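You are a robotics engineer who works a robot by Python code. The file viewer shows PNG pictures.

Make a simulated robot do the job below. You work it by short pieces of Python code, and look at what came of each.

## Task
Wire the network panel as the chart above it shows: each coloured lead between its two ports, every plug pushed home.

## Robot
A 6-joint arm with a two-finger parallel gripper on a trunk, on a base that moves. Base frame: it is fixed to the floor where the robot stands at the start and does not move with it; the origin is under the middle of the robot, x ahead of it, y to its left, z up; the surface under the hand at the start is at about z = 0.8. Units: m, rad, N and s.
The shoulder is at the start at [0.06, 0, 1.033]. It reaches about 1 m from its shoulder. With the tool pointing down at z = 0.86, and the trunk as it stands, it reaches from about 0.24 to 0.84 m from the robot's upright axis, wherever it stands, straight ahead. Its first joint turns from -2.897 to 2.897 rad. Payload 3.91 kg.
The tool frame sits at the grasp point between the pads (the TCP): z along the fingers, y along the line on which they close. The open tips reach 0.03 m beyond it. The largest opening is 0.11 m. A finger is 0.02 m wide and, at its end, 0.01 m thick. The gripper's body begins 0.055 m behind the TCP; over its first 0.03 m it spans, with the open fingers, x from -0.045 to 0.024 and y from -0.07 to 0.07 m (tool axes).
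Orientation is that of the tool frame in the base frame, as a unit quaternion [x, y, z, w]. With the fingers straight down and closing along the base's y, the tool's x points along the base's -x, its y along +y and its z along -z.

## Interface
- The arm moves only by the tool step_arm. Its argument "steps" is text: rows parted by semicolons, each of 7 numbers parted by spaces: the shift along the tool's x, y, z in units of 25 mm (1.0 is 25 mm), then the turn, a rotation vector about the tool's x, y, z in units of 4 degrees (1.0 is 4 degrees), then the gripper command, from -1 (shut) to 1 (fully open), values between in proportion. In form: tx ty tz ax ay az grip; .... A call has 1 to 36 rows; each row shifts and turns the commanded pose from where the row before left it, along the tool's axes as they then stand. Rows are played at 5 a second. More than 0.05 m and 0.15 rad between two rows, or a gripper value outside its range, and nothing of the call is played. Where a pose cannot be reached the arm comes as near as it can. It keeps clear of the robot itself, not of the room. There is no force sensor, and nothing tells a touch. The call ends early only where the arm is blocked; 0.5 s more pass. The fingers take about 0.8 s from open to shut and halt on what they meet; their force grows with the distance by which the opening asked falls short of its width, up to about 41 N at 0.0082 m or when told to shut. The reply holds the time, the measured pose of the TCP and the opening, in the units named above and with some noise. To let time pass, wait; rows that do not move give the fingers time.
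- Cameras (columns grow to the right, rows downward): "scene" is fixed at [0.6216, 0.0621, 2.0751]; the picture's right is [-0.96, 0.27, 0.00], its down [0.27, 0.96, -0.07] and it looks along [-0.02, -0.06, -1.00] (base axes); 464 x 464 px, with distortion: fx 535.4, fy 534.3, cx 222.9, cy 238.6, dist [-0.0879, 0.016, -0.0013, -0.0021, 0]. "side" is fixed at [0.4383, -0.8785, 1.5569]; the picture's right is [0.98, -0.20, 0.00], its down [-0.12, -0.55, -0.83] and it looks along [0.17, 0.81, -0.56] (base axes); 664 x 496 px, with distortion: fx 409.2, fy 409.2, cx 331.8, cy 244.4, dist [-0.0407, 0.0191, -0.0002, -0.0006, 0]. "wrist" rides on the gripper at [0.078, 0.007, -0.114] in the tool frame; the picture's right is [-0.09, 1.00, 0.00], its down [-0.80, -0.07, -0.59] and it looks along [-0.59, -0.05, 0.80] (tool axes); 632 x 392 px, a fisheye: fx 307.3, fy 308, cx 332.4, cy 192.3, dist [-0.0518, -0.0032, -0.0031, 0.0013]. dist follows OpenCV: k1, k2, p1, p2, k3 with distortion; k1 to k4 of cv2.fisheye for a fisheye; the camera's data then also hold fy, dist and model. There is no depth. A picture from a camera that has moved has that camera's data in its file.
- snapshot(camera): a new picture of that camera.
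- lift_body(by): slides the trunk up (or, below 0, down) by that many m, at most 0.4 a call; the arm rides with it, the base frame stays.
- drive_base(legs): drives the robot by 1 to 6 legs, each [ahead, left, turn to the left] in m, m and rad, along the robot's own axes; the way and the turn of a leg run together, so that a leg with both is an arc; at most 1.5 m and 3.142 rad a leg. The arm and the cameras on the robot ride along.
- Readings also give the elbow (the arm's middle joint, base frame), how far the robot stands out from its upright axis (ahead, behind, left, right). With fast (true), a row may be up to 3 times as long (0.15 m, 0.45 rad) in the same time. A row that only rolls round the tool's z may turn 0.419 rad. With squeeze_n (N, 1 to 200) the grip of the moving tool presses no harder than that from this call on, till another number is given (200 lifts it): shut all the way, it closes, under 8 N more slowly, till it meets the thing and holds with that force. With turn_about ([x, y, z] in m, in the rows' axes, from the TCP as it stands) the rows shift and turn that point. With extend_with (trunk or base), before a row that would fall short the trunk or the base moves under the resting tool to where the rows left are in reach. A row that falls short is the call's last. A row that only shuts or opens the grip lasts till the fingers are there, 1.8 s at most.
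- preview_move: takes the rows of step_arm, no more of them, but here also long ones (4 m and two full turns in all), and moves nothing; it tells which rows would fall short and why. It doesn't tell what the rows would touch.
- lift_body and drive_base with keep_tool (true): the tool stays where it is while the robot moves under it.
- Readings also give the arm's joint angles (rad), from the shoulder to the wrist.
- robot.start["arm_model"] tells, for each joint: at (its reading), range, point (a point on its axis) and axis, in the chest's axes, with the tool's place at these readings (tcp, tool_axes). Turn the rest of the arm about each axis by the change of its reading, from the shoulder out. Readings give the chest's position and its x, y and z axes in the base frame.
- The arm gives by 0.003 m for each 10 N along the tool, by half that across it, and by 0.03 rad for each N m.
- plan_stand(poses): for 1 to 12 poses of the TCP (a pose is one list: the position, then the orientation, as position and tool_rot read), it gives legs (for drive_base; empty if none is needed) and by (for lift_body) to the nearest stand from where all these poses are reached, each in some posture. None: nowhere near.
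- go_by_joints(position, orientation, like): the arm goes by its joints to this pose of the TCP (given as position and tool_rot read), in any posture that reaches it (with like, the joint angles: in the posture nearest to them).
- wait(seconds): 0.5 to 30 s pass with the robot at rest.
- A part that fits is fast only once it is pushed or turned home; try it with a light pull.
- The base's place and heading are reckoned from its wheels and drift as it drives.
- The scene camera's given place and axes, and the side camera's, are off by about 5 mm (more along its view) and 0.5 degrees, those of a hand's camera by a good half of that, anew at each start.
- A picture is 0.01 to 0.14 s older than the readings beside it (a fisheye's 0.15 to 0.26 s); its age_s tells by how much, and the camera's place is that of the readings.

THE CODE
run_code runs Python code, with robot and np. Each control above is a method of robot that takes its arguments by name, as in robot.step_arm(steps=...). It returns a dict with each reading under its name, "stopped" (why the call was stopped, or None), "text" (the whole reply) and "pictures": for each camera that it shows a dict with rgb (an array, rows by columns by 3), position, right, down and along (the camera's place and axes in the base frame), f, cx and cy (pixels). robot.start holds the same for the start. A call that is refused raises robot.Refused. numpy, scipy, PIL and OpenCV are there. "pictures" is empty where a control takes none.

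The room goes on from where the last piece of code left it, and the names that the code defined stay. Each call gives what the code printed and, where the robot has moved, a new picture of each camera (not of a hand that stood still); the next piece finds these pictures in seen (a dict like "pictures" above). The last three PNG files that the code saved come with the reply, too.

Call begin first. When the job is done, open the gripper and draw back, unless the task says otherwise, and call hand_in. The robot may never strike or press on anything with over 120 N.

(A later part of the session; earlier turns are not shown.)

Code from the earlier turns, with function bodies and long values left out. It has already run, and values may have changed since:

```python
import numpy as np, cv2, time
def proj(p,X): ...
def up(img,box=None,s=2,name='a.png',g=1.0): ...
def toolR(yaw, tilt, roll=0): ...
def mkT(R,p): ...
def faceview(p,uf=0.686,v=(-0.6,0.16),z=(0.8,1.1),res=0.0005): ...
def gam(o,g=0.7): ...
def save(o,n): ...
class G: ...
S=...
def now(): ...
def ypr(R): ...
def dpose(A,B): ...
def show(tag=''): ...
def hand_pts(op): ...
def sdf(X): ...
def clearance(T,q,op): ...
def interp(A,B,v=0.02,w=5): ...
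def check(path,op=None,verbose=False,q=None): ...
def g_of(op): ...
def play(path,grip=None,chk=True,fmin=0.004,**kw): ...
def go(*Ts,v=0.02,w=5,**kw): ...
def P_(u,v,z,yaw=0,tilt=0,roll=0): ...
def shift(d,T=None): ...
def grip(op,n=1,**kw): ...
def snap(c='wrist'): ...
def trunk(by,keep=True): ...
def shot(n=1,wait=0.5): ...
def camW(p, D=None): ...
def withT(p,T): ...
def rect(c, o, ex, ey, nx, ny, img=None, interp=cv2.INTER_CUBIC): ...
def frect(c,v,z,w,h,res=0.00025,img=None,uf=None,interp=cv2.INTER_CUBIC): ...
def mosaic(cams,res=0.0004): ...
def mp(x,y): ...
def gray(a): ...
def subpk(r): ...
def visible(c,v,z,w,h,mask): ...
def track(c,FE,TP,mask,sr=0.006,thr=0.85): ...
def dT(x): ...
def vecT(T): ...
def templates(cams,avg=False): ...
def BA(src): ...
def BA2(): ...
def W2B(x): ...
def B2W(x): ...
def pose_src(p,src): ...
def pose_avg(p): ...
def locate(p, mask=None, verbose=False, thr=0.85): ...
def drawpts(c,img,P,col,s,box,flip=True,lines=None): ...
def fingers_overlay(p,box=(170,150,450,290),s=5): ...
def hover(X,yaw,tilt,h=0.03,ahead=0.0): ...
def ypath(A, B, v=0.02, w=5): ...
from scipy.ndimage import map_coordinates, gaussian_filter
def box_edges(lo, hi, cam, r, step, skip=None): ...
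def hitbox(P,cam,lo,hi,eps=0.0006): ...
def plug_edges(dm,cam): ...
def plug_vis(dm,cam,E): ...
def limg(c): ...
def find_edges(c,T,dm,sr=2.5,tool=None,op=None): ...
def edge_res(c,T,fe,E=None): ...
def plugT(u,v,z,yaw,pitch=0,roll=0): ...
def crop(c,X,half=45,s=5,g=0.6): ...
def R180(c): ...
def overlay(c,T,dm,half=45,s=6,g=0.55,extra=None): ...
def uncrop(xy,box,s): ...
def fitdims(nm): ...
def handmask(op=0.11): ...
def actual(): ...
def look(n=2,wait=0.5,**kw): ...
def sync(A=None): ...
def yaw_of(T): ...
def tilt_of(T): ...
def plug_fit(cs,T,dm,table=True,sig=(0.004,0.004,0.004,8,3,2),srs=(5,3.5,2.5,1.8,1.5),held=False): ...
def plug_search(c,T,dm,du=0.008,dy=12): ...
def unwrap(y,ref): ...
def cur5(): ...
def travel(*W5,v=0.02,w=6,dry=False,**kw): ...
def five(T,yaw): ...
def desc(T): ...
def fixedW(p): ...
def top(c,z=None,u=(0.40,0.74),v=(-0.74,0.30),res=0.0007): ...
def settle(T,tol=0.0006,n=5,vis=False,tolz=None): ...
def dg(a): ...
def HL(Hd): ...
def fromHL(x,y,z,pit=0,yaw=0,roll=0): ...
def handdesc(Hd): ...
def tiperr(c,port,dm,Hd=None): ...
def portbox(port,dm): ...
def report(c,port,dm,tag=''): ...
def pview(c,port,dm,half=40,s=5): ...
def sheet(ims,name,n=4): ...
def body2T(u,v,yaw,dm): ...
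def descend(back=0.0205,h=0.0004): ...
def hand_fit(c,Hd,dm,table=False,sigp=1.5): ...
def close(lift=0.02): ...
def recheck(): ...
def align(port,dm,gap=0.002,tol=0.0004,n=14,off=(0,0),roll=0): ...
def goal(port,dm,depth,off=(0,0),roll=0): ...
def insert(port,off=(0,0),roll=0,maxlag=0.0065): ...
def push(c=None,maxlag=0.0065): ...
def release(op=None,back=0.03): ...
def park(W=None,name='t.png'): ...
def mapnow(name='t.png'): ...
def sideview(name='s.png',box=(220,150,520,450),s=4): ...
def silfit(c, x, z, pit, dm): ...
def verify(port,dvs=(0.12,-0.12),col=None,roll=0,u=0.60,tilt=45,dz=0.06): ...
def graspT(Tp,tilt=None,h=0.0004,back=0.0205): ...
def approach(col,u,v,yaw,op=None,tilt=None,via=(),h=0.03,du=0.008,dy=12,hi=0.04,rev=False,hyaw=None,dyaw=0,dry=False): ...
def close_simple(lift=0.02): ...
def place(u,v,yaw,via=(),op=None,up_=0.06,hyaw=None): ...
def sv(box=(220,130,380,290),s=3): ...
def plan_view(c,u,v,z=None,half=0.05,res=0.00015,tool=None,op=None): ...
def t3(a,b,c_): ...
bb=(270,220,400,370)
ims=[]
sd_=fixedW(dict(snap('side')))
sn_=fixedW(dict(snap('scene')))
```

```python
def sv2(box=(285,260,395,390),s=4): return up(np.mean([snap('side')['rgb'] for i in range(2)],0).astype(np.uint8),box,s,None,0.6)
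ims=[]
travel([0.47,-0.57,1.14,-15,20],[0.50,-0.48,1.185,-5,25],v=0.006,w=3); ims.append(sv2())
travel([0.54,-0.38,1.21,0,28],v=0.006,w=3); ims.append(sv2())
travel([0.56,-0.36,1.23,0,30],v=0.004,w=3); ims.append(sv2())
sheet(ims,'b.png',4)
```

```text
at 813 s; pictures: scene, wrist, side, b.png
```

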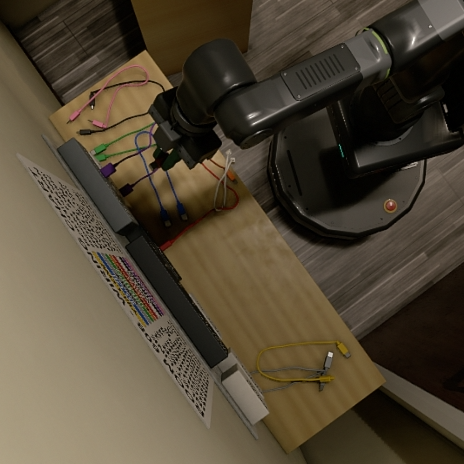

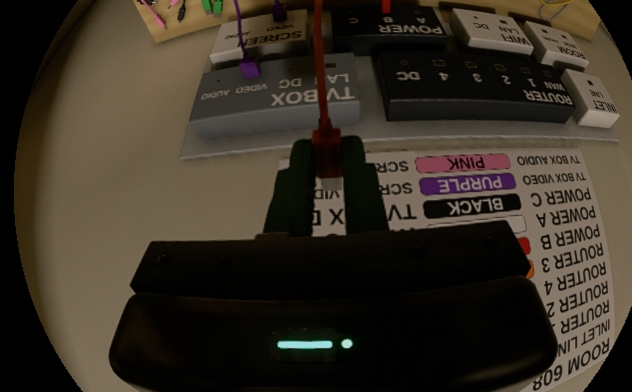

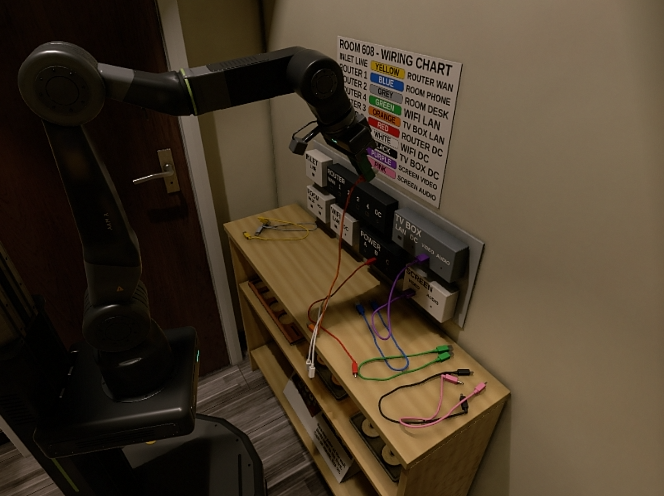

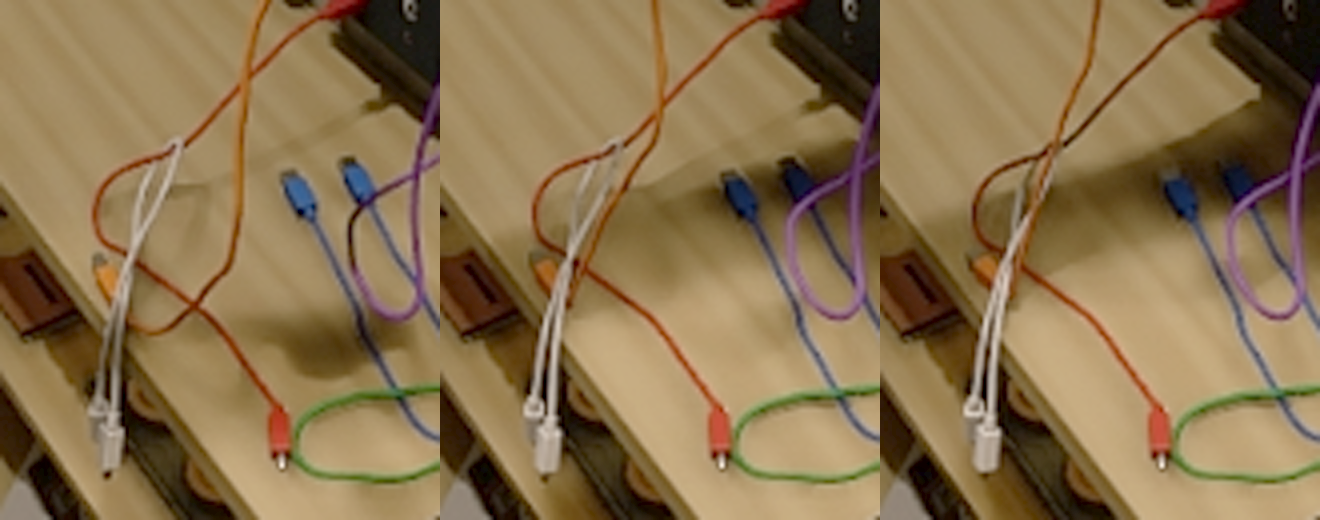

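```python
ims=[]
for w_ in ([0.58,-0.36,1.24,0,30],[0.60,-0.365,1.248,0,30],[0.61,-0.37,1.26,0,30]):
    travel(w_,v=0.004,w=3); ims.append(sv2())
sheet(ims,'b.png',4)
```

```text
at 818 s; pictures: scene, wrist, side, b.png
```

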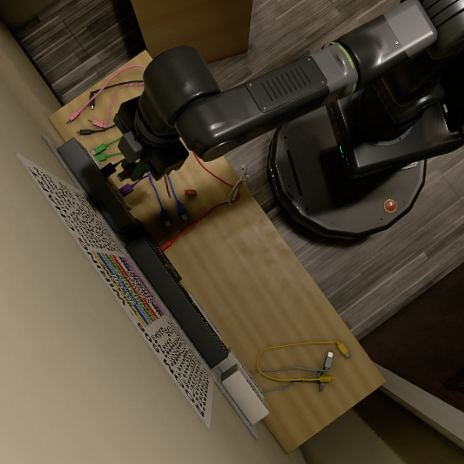

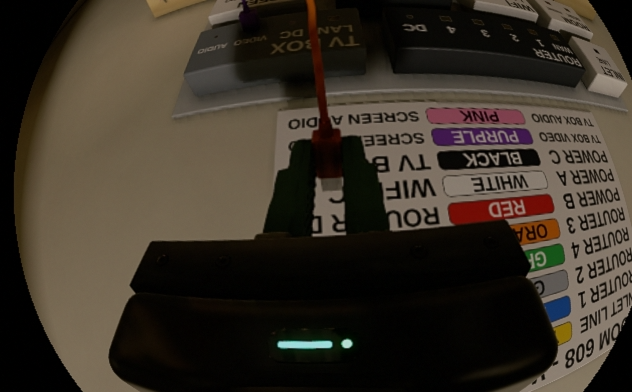

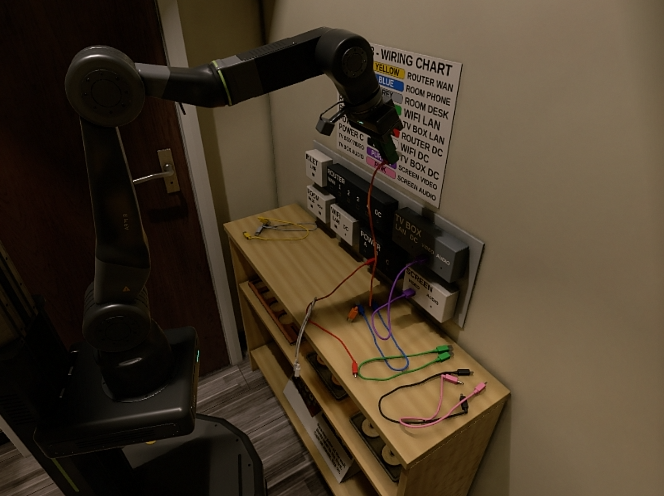

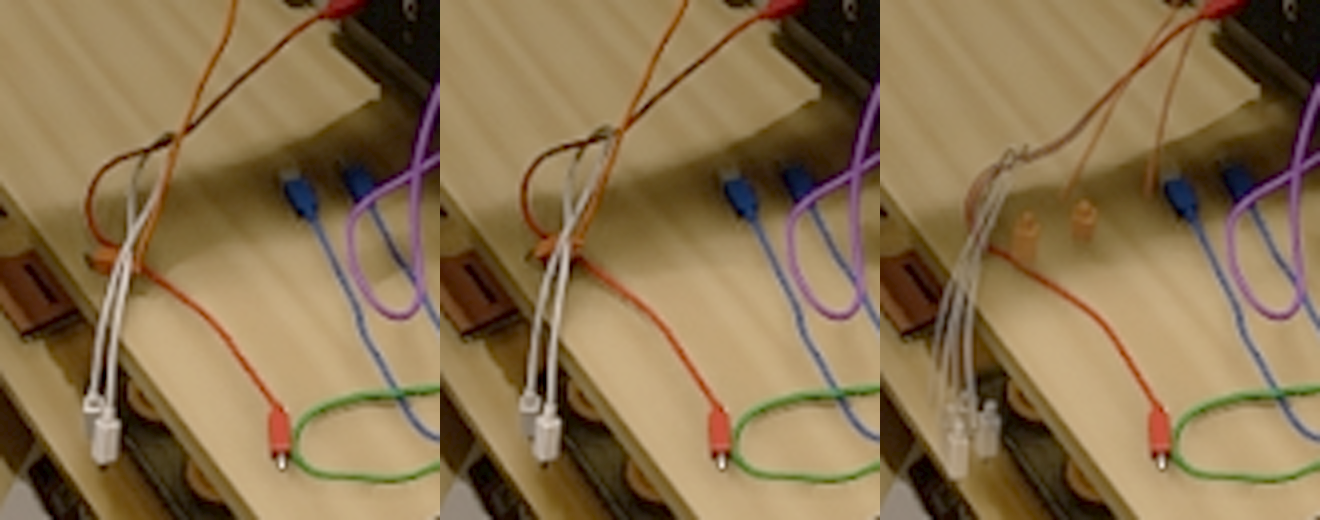

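```python
ims=[sv2()]
travel([0.60,-0.36,1.36,0,30],v=0.02); ims.append(sv2())
travel([0.66,-0.05,1.35,0,35],[0.675,-0.05,1.275,0,40],v=0.02); ims.append(sv2()); robot.wait(seconds=1); ims.append(sv2())
sheet(ims,'b.png',4)
```

```text
at 829 s; pictures: scene, wrist, side, b.png
```

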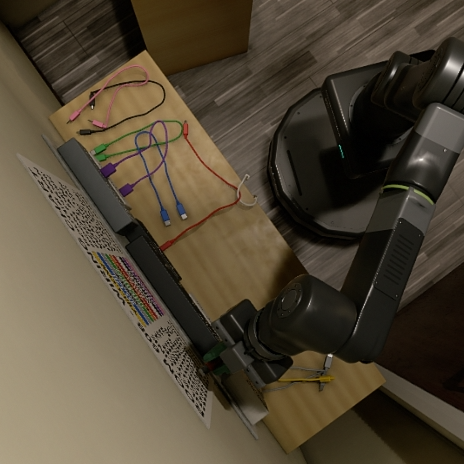

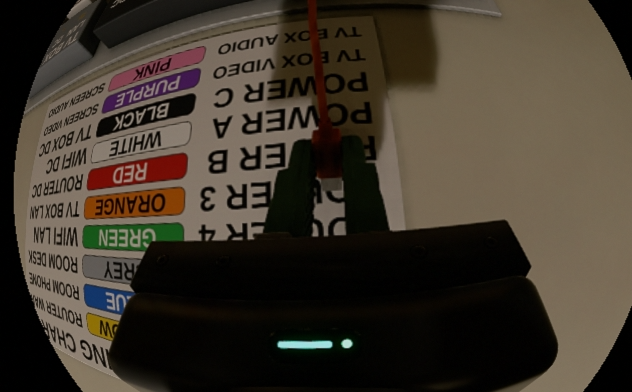

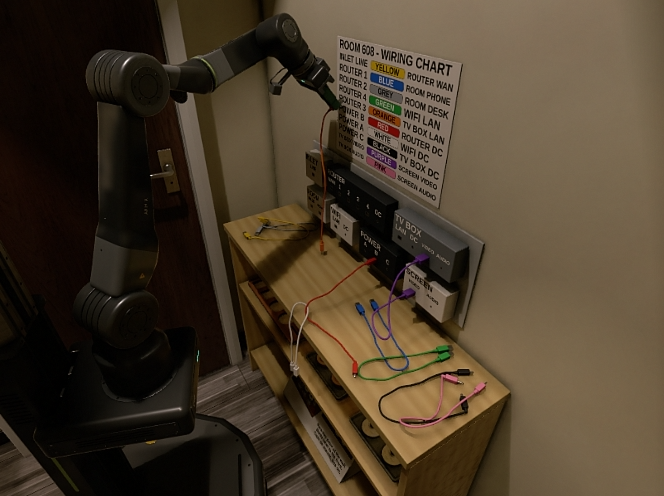

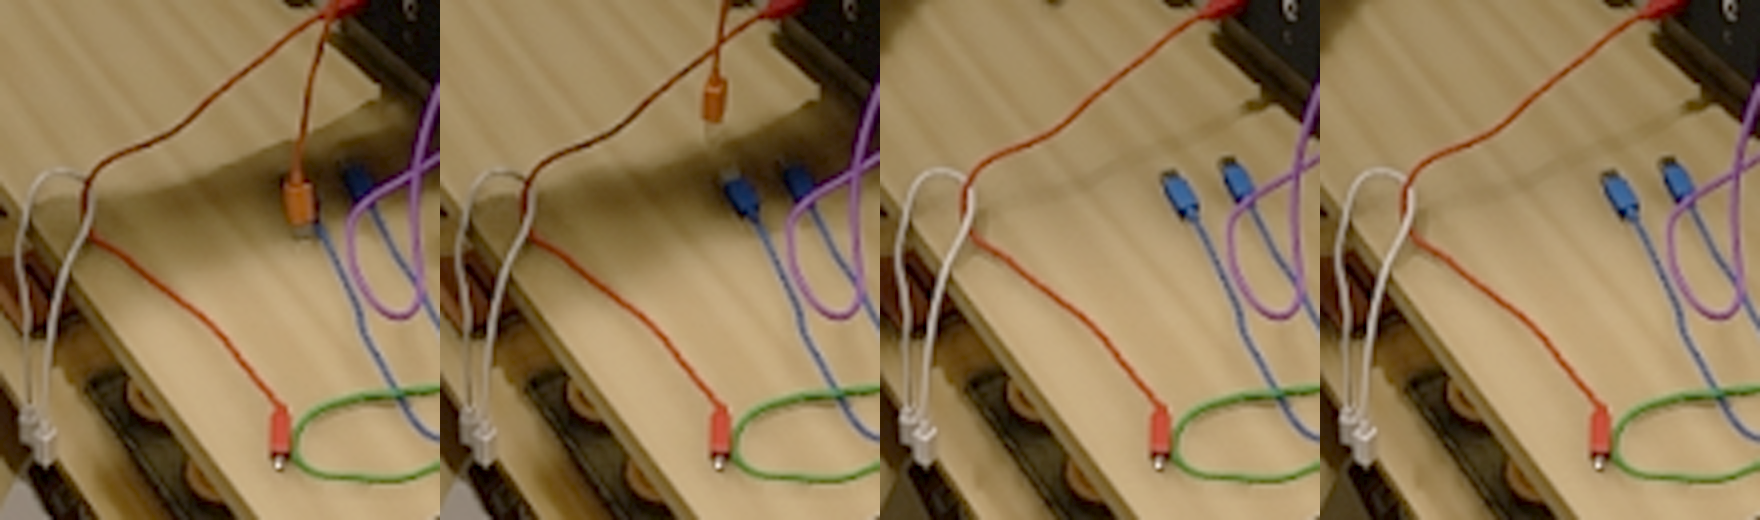

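```python
travel([0.675,-0.06,1.255,0,40],[0.655,-0.06,1.232,0,40],[0.60,-0.06,1.218,0,38],[0.57,-0.06,1.18,0,35],[0.555,-0.055,1.11,0,30],[0.56,-0.04,1.02,0,22],[0.59,-0.02,0.94,0,12],v=0.012,w=4)
a=sv((240,200,400,390),4)
place(0.645,0.0,0,op=0.026)
travel([0.52,-0.05,0.98,0,15],[0.46,-0.24,0.93,0,10],grip=1.0); cA=look(3)
save(a,'a.png'); up(R180(cA),(166,170,466,392),5,'b.png',0.55); sideview(box=(270,260,380,390),s=8)
```

```text
at 852 s; pictures: scene, wrist, side, a.png, b.png, s.png
```

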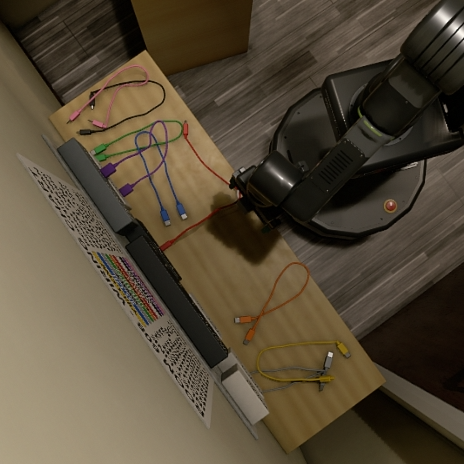

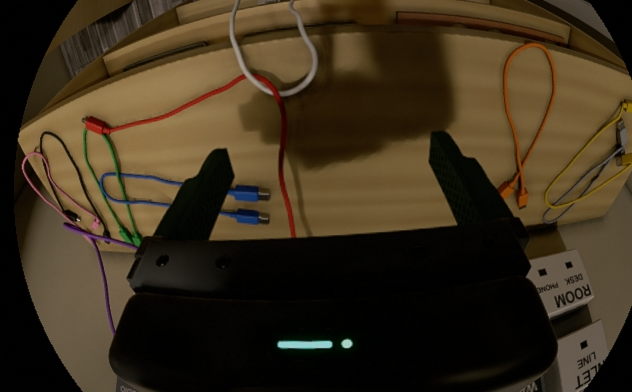

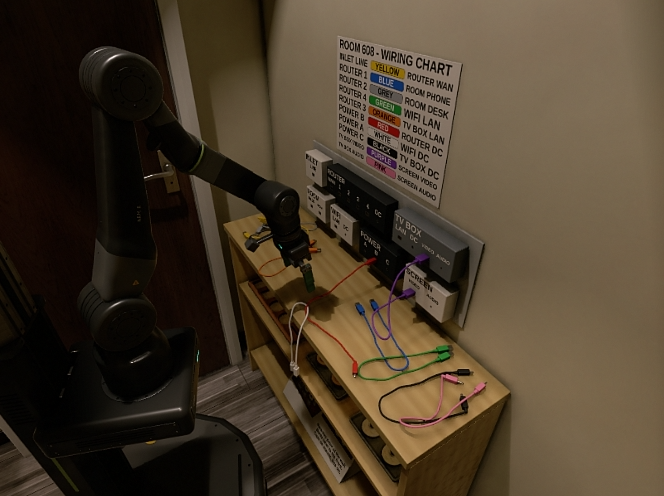

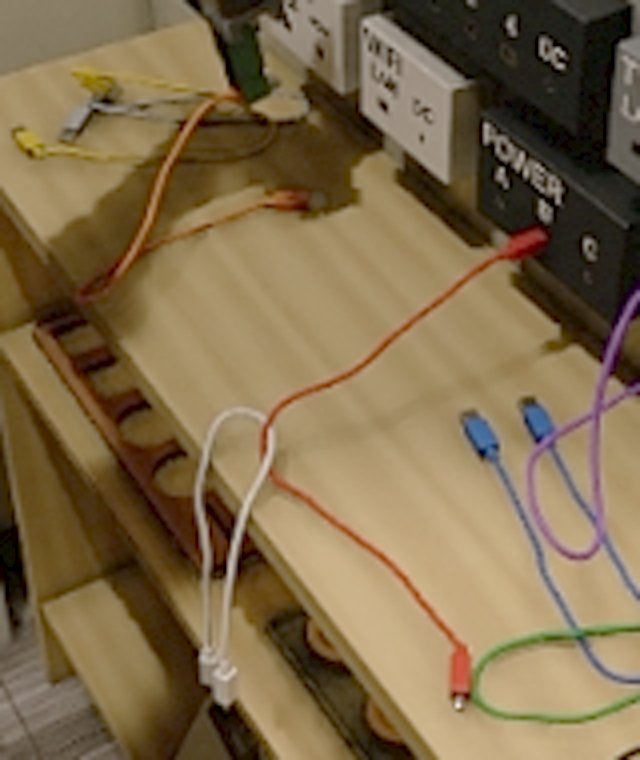

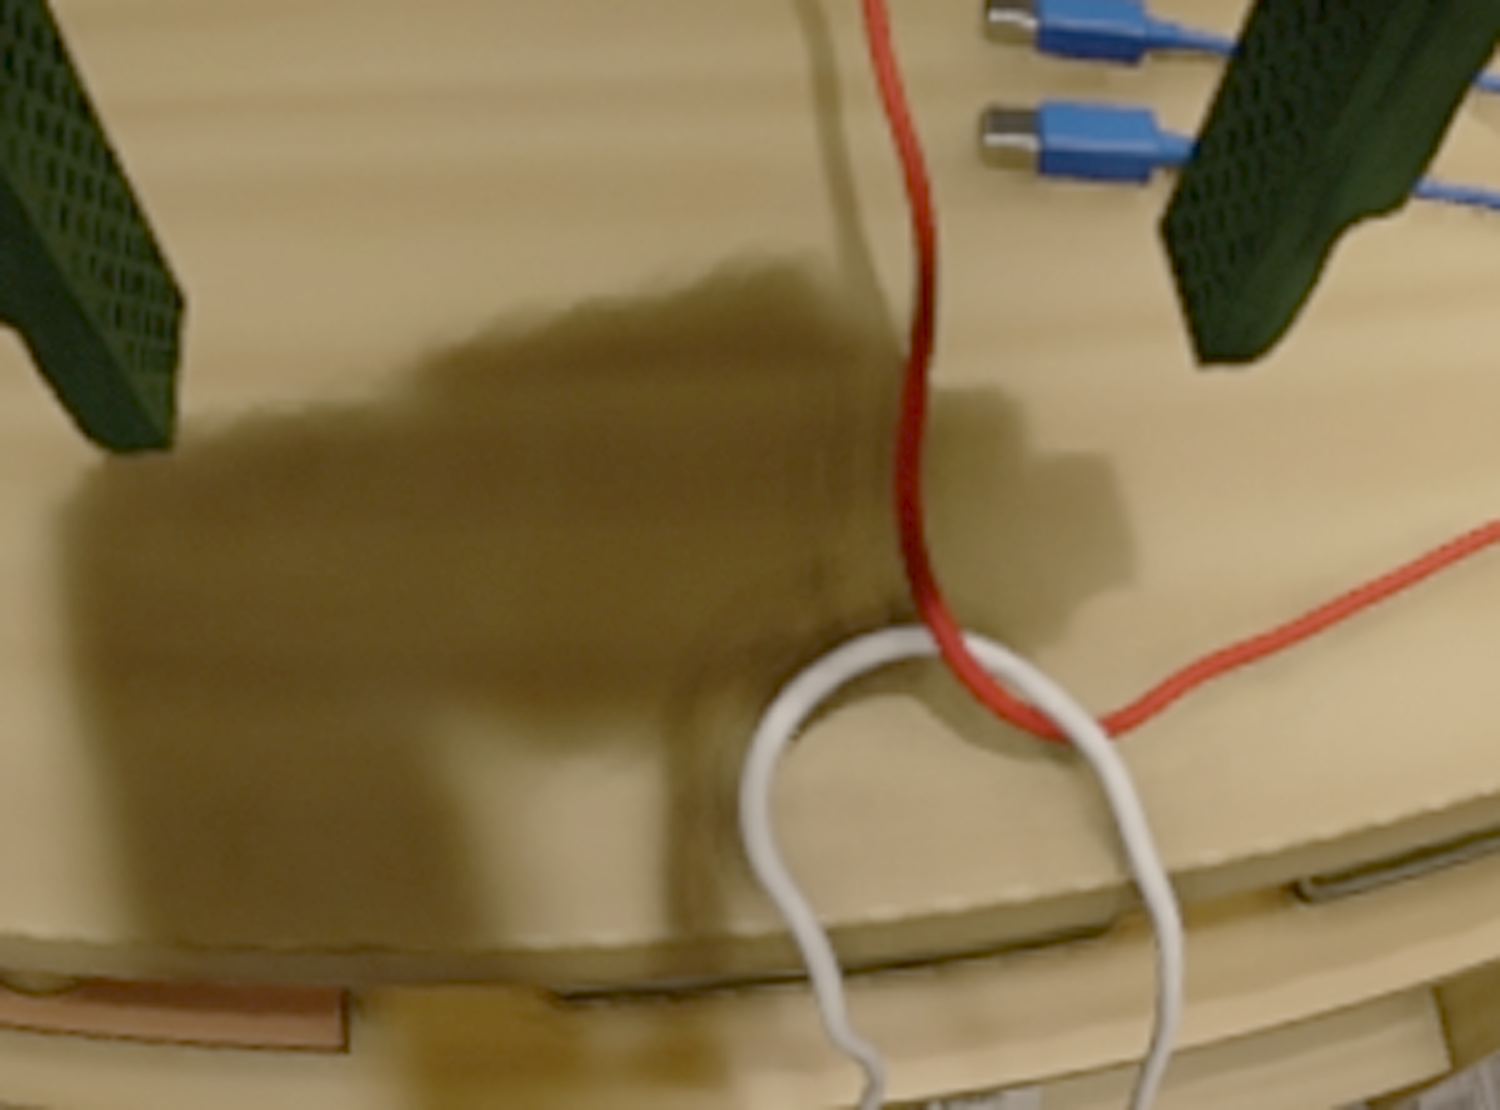

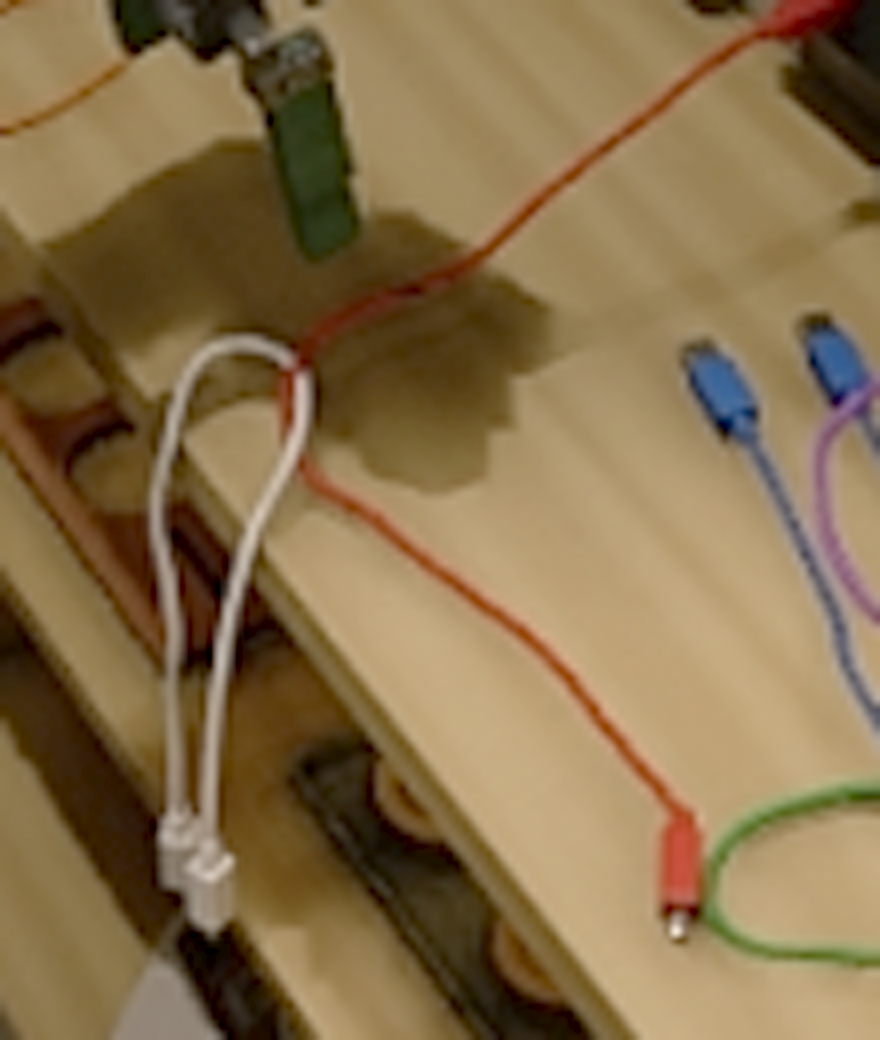

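```python
travel([0.48,-0.18,0.92,0,10]); cB=look(3)
travel([0.48,-0.30,0.92,0,10]); cC=look(3)
def ridge(c,kind):
    im=c['rgb'].astype(np.float32)+4; r,g,b=im[...,0],im[...,1],im[...,2]
    if kind=='white': return b/r
    if kind=='red': return (r-g)/(r+g)
def trace3(cs,kind,us,vr,zr):
    out=[]; ms=[gaussian_filter(ridge(c,kind),1.0) for c in cs]
    V,Z=np.meshgrid(np.arange(*vr,0.0005),np.arange(*zr,0.0005))
    for u in us:
        X=np.c_[np.full(V.size,u),V.ravel(),Z.ravel()]; sc=np.min([map_coordinates(m,proj(c,X).T[::-1],order=1) for c,m in zip(cs,ms)],0)
        k=sc.argmax(); out.append((*X[k],sc[k]))
    return np.array(out)
L=trace3([cA,cB,cC],'white',np.arange(0.425,0.475,0.004),(-0.262,-0.22),(0.78,0.86)); print(L)
R_=trace3([cA,cB,cC],'white',np.arange(0.425,0.475,0.006),(-0.31,-0.27),(0.78,0.86)); print(R_)
print(trace3([cA,cB,cC],'red',np.arange(0.45,0.50,0.008),(-0.29,-0.24),(0.80,0.86)))
ims=[]
for c in (cA,cB,cC):
    im,box=crop(c,[0.45,-0.26,0.82],60,5,0.55); drawpts(c,im,L[:,:3],(0,255,255),5,box); ims.append(im)
sheet(ims,'a.png')
```

```text
[[ 0.425  -0.2555  0.7985  0.5864]
 [ 0.429  -0.255   0.801   0.6419]
 [ 0.433  -0.252   0.8005  0.6366]
 [ 0.437  -0.2485  0.808   0.6221]
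 [ 0.441  -0.247   0.8105  0.5551]
 [ 0.445  -0.2545  0.8505  0.5044]
 [ 0.449  -0.252   0.8395  0.5019]
 [ 0.453  -0.2515  0.835   0.5389]
 [ 0.457  -0.251   0.831   0.5582]
 [ 0.461  -0.2565  0.834   0.5291]
 [ 0.465  -0.255   0.8245  0.5289]
 [ 0.469  -0.252   0.8125  0.5064]
 [ 0.473  -0.262   0.814   0.5182]]
[[ 0.425  -0.31    0.799   0.6909]
 [ 0.431  -0.309   0.799   0.7731]
 [ 0.437  -0.305   0.8075  0.764 ]
 [ 0.443  -0.3025  0.8145  0.7609]
 [ 0.449  -0.2995  0.818   0.8061]
 [ 0.455  -0.295   0.8205  0.8202]
 [ 0.461  -0.29    0.8225  0.8123]
 [ 0.467  -0.2705  0.83    0.7358]
 [ 0.473  -0.2705  0.816   0.6751]]
[[ 0.45   -0.2625  0.8545  0.1986]
 [ 0.458  -0.2885  0.817   0.6552]
 [ 0.466  -0.275   0.8325  0.6369]
 [ 0.474  -0.273   0.8355  0.6038]
 [ 0.482  -0.273   0.838   0.5756]
 [ 0.49   -0.2715  0.8455  0.5895]
 [ 0.498  -0.275   0.8435  0.6026]]
at 856 s; pictures: scene, wrist, side, a.png
```

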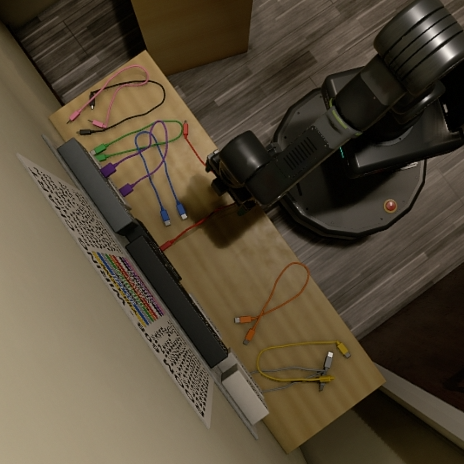

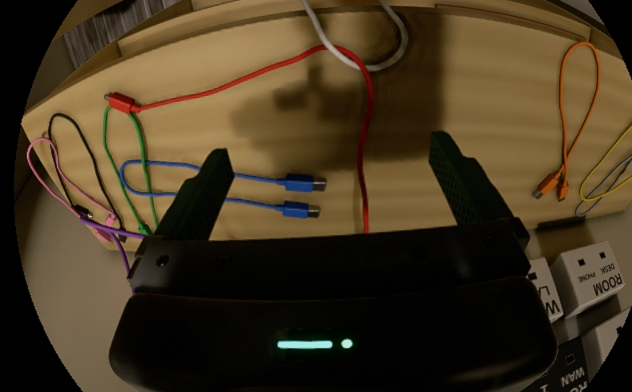

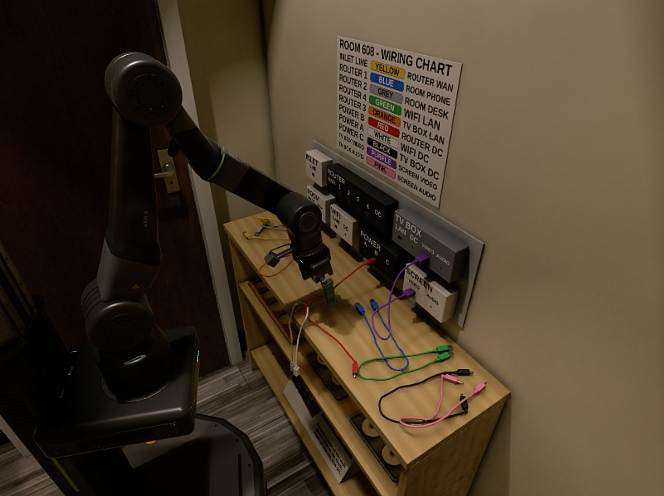

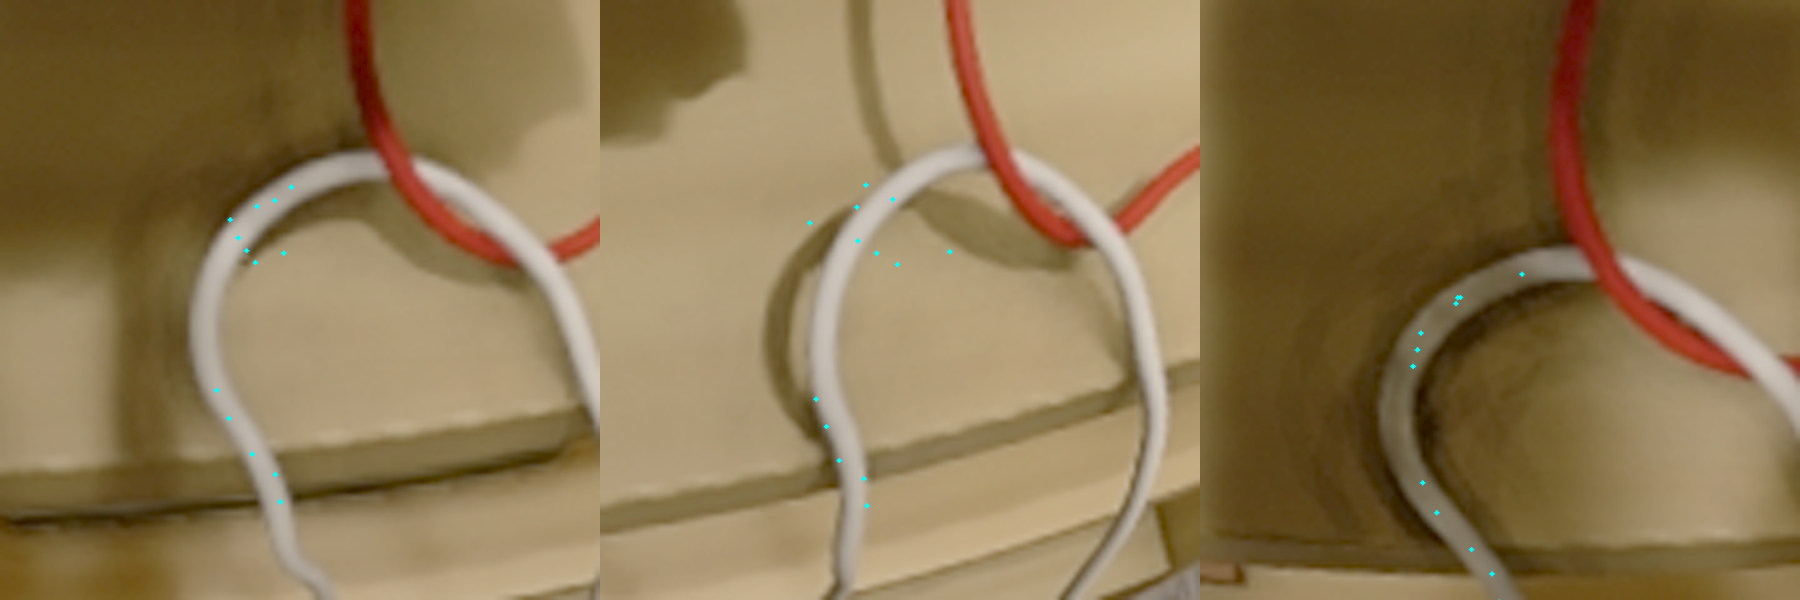

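```python
L=trace3([cA,cB],'white',np.arange(0.433,0.47,0.004),(-0.262,-0.23),(0.795,0.835)); print(L)
S.hand=None
def tipT(u,v,z,yaw,tilt):
    R=toolR(yaw,tilt); return mkT(R,np.array([u,v,z])-R@np.array([0,0,0.03]))
Tg=tipT(0.450,-0.2475,0.8055,0,10)
sync(); go(shift([0,0,0.045],Tg),grip=g_of(0.02)); settle(shift([0,0,0.035],Tg),0.0007,3); c1=look(2)
def fingerplan(c,T,op,half=55,s=6):
    im,box=crop(c,(T@[0,0,0.025,1])[:3],half,s,0.55)
    for sg in (-1,1):
        P=np.array([(x,sg*(op/2+t),z) for z in (0.03,0.015) for x,t in ((-0.01,0),(0.01,0),(0.01,0.01),(-0.01,0.01))])@T[:3,:3].T+T[:3,3]
        drawpts(c,im,P,(255,0,255),s,box,lines=[(0,1),(1,2),(2,3),(3,0),(4,5),(5,6),(6,7),(7,4),(0,4),(1,5),(2,6),(3,7)])
    return im
sheet([fingerplan(c,Tg,0.02) for c in (cA,cB,c1)],'a.png')
```

```text
[[ 0.433  -0.2515  0.8065  0.8153]
 [ 0.437  -0.248   0.8135  0.8188]
 [ 0.441  -0.247   0.814   0.8069]
 [ 0.445  -0.246   0.8175  0.7963]
 [ 0.449  -0.246   0.8285  0.8084]
 [ 0.453  -0.2475  0.8285  0.832 ]
 [ 0.457  -0.25    0.828   0.84  ]
 [ 0.461  -0.2535  0.8275  0.8309]
 [ 0.465  -0.258   0.8255  0.8103]
 [ 0.469  -0.262   0.8195  0.7714]]
at 858 s; pictures: scene, wrist, side, a.png
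```

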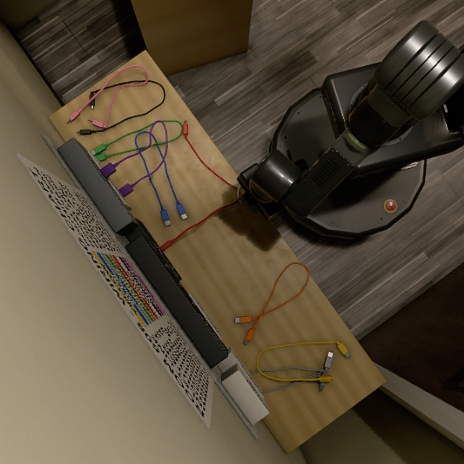

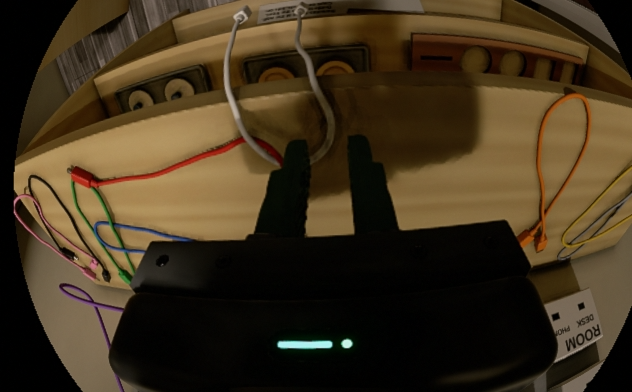

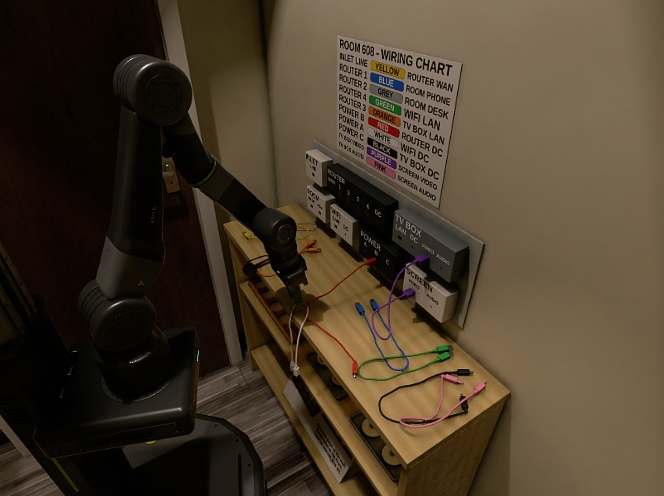

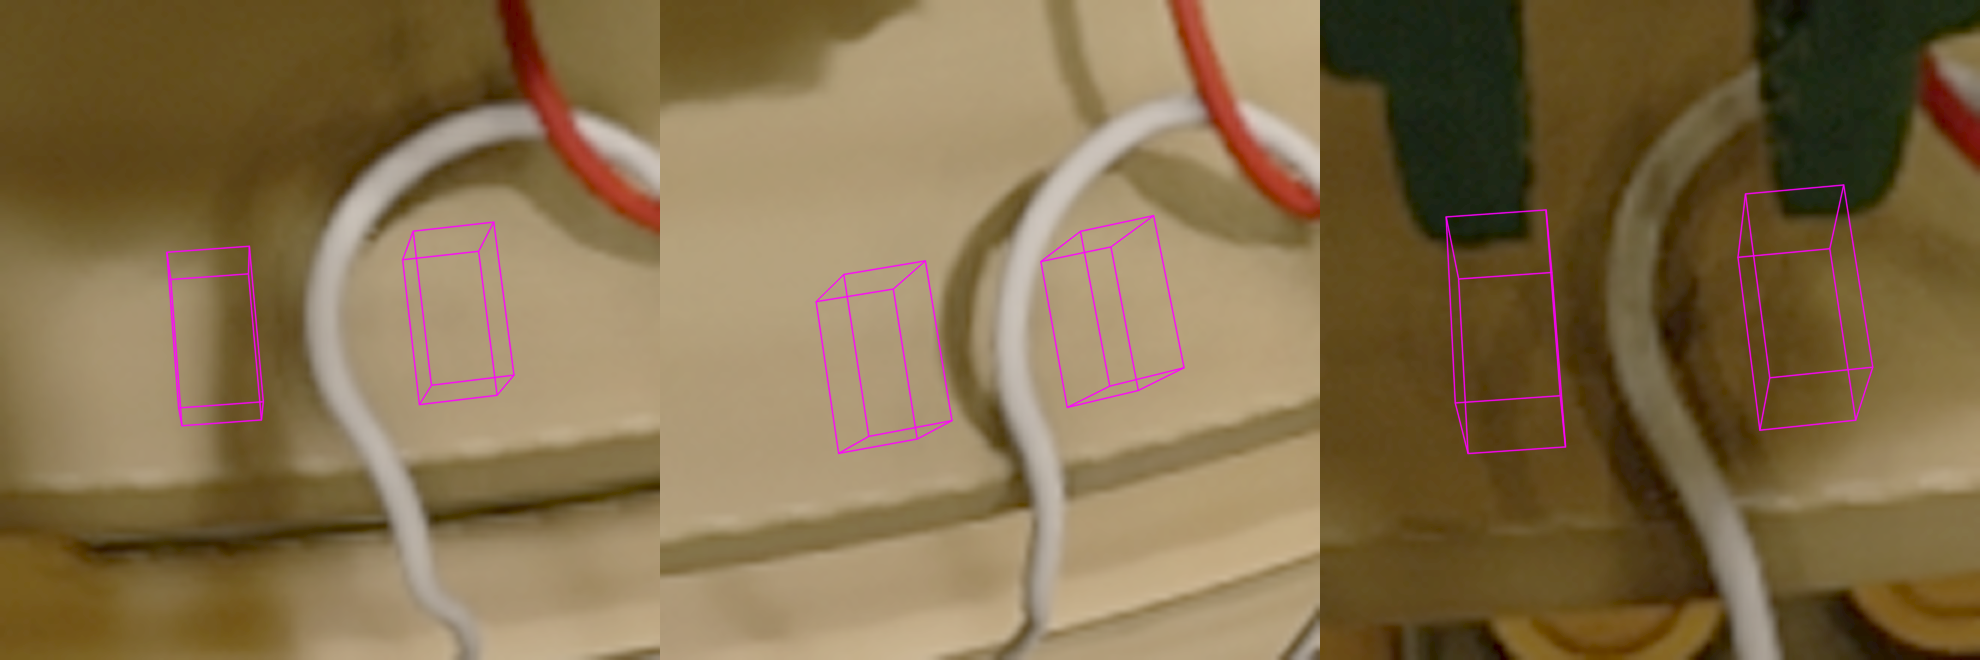

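```python
sync(); go(shift([0,0,0.002],Tg),v=0.005,fmin=-0.003)
grip(0.0,n=3,squeeze_n=15); c2=look(2,0.5); print(S.r['opening']); ims=[crop(c2,(c2['tool']@[0,0,0.025,1])[:3],55,5,0.55)[0]]
assert 0.001<S.r['opening']<0.006
sync(); travel([0.47,-0.24,0.855,0,12],[0.52,-0.215,0.875,0,18],v=0.005,w=3); c3=look(2); ims.append(crop(c3,(c3['tool']@[0,0,0.025,1])[:3],55,5,0.55)[0]); print(S.r['opening'])
sheet(ims,'a.png'); sideview(box=(270,260,380,390),s=6)
```

```text
0.0034
0.0034
at 868 s; pictures: scene, wrist, side, a.png, s.png
```

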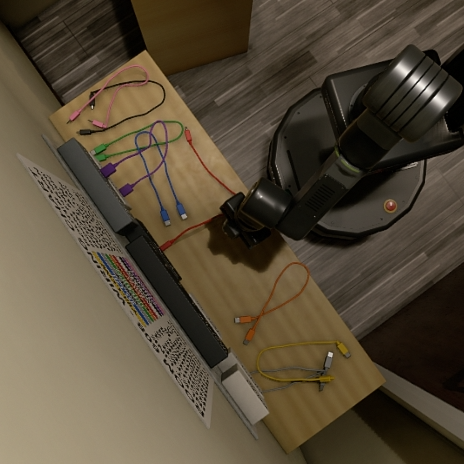

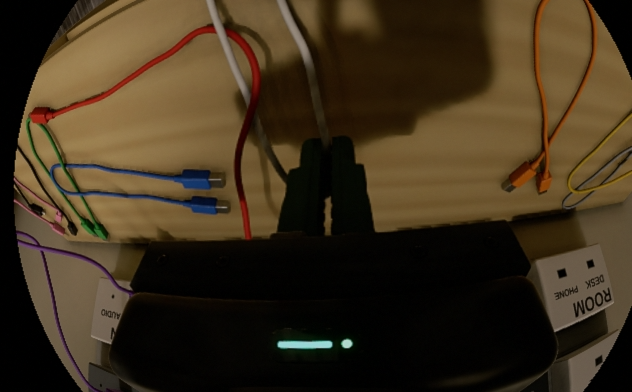

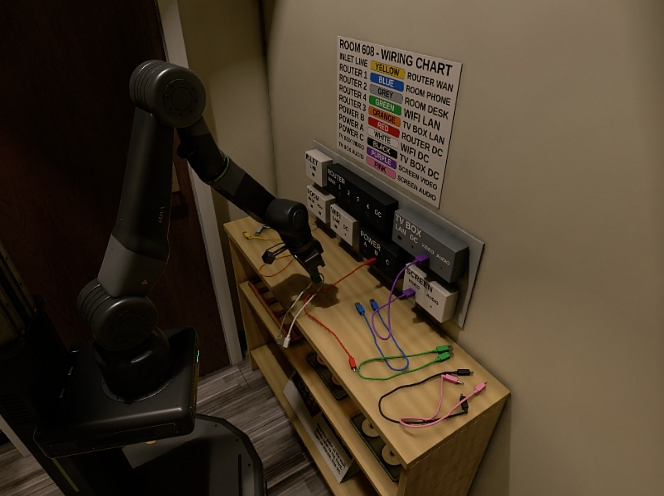

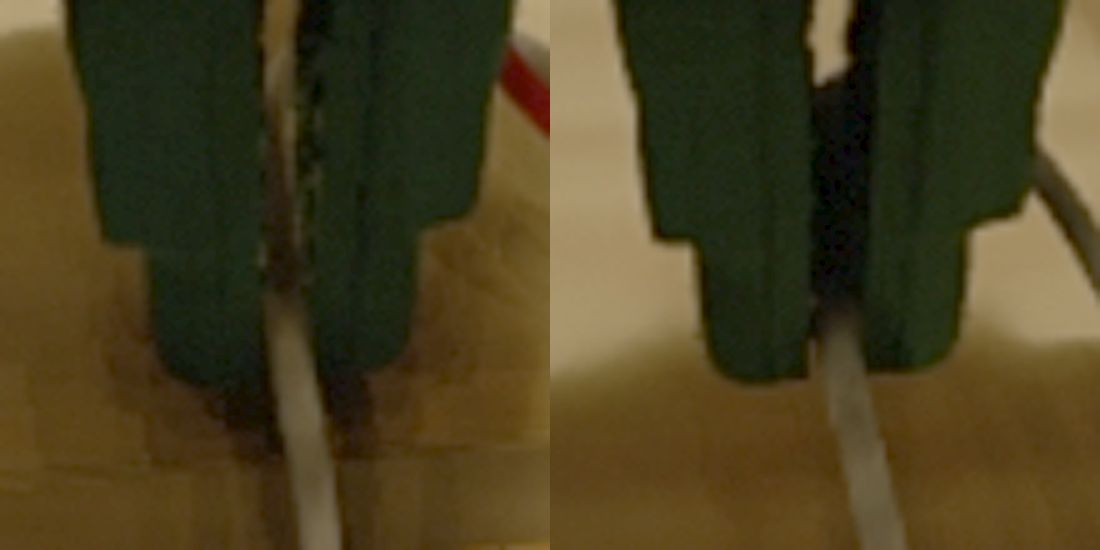

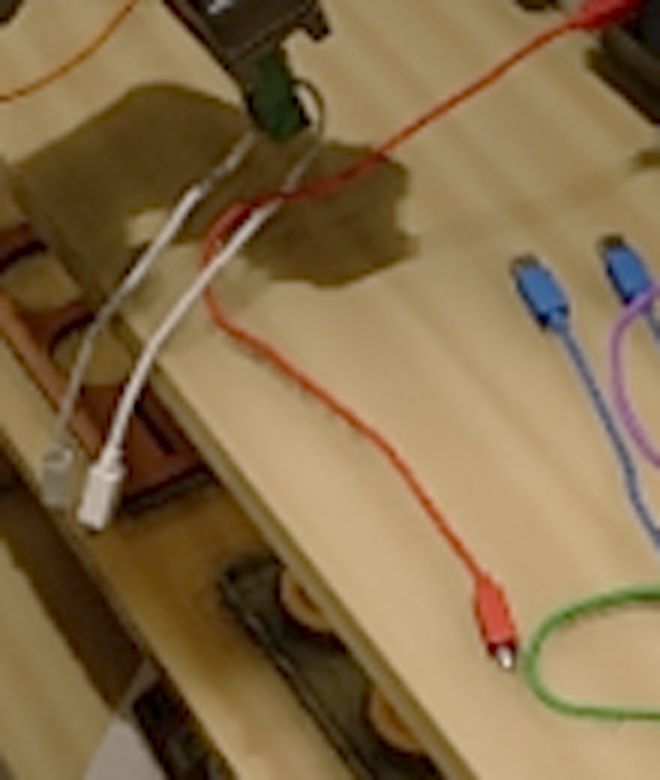

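```python
ims=[]
travel([0.58,-0.19,0.89,0,24],v=0.005,w=3); ims.append(sv2((270,240,380,370),5))
travel([0.625,-0.16,0.89,0,28],v=0.005,w=3); ims.append(sv2((270,240,380,370),5))
travel([0.635,-0.125,0.885,10,28],v=0.005,w=3); ims.append(sv2((270,240,380,370),5))
sheet(ims,'b.png'); c=look(2); up(R180(c),(166,170,466,392),4,'a.png',0.55)
```

```text
at 876 s; pictures: scene, wrist, side, b.png, a.png
```

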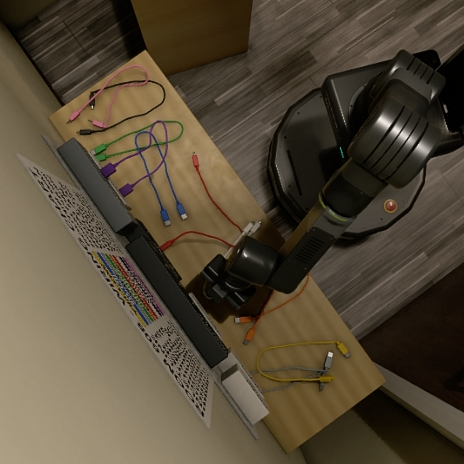

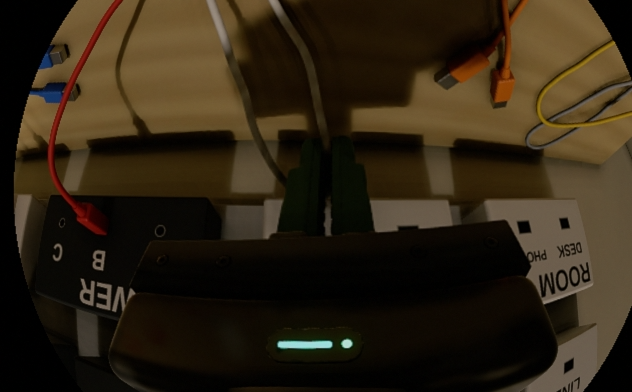

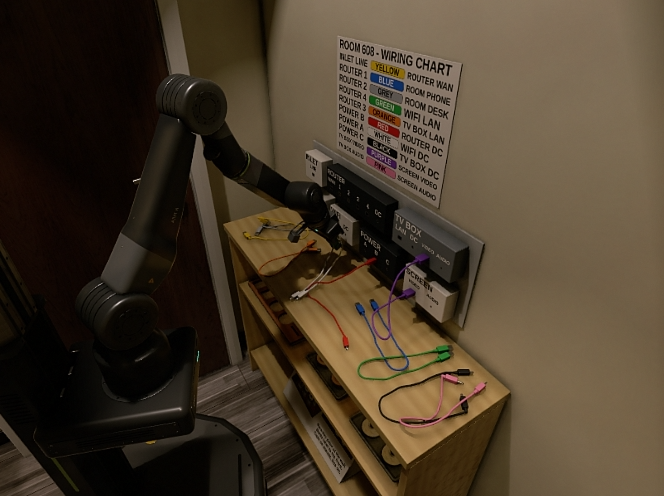

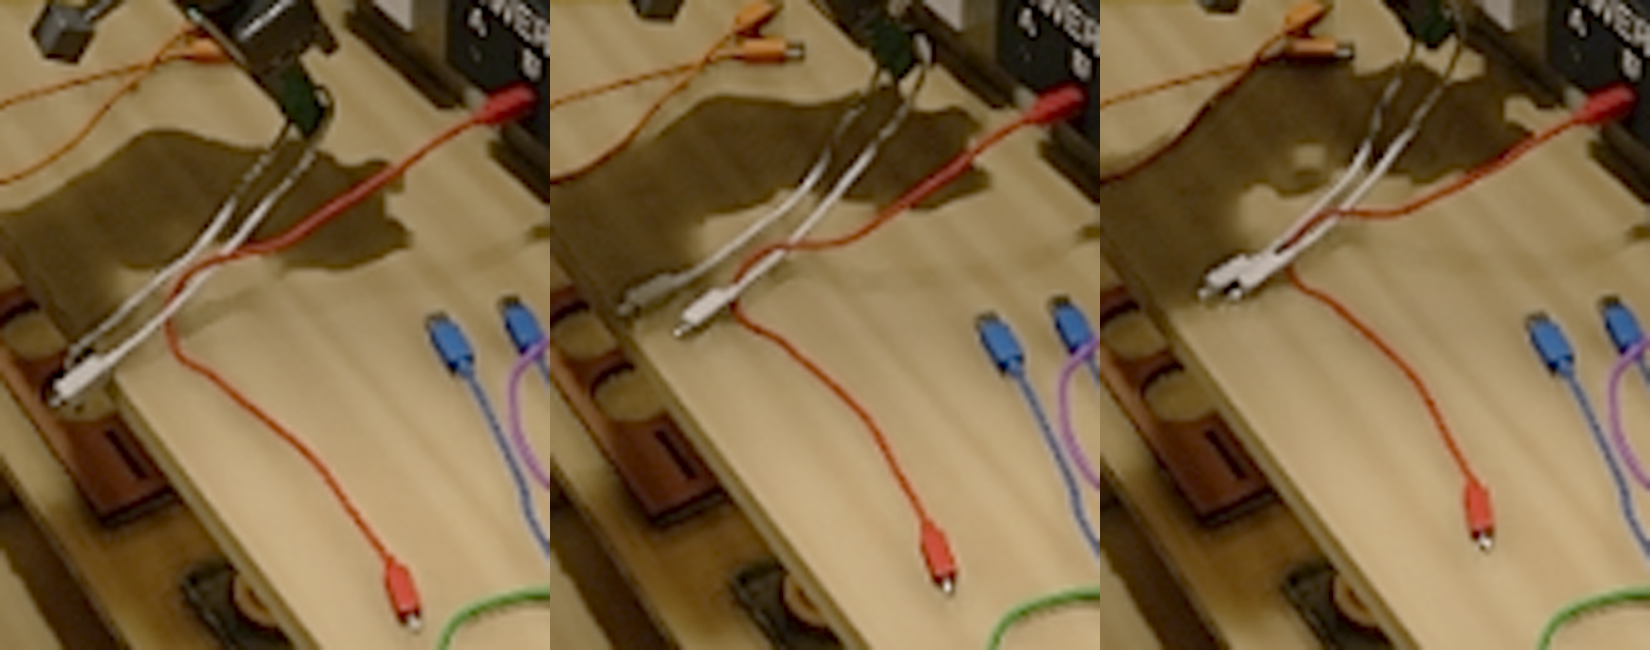

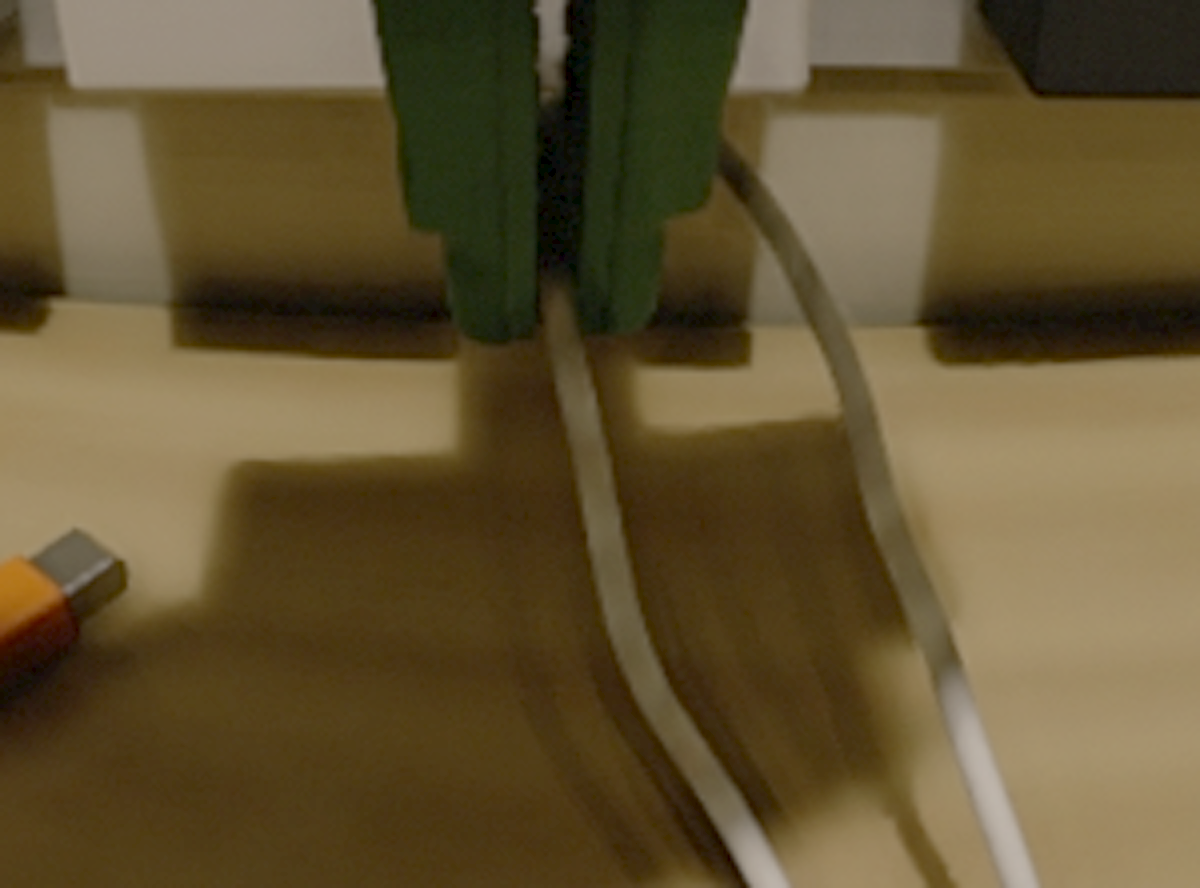

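```python
ims=[]
for w_ in ([0.625,-0.125,0.95,10,25],[0.615,-0.13,1.0,10,22],[0.60,-0.135,1.05,5,20]):
    travel(w_,v=0.005,w=3); ims.append(sv2((270,220,380,370),5))
sheet(ims,'b.png')
```

```text
at 886 s; pictures: scene, wrist, side, b.png
```

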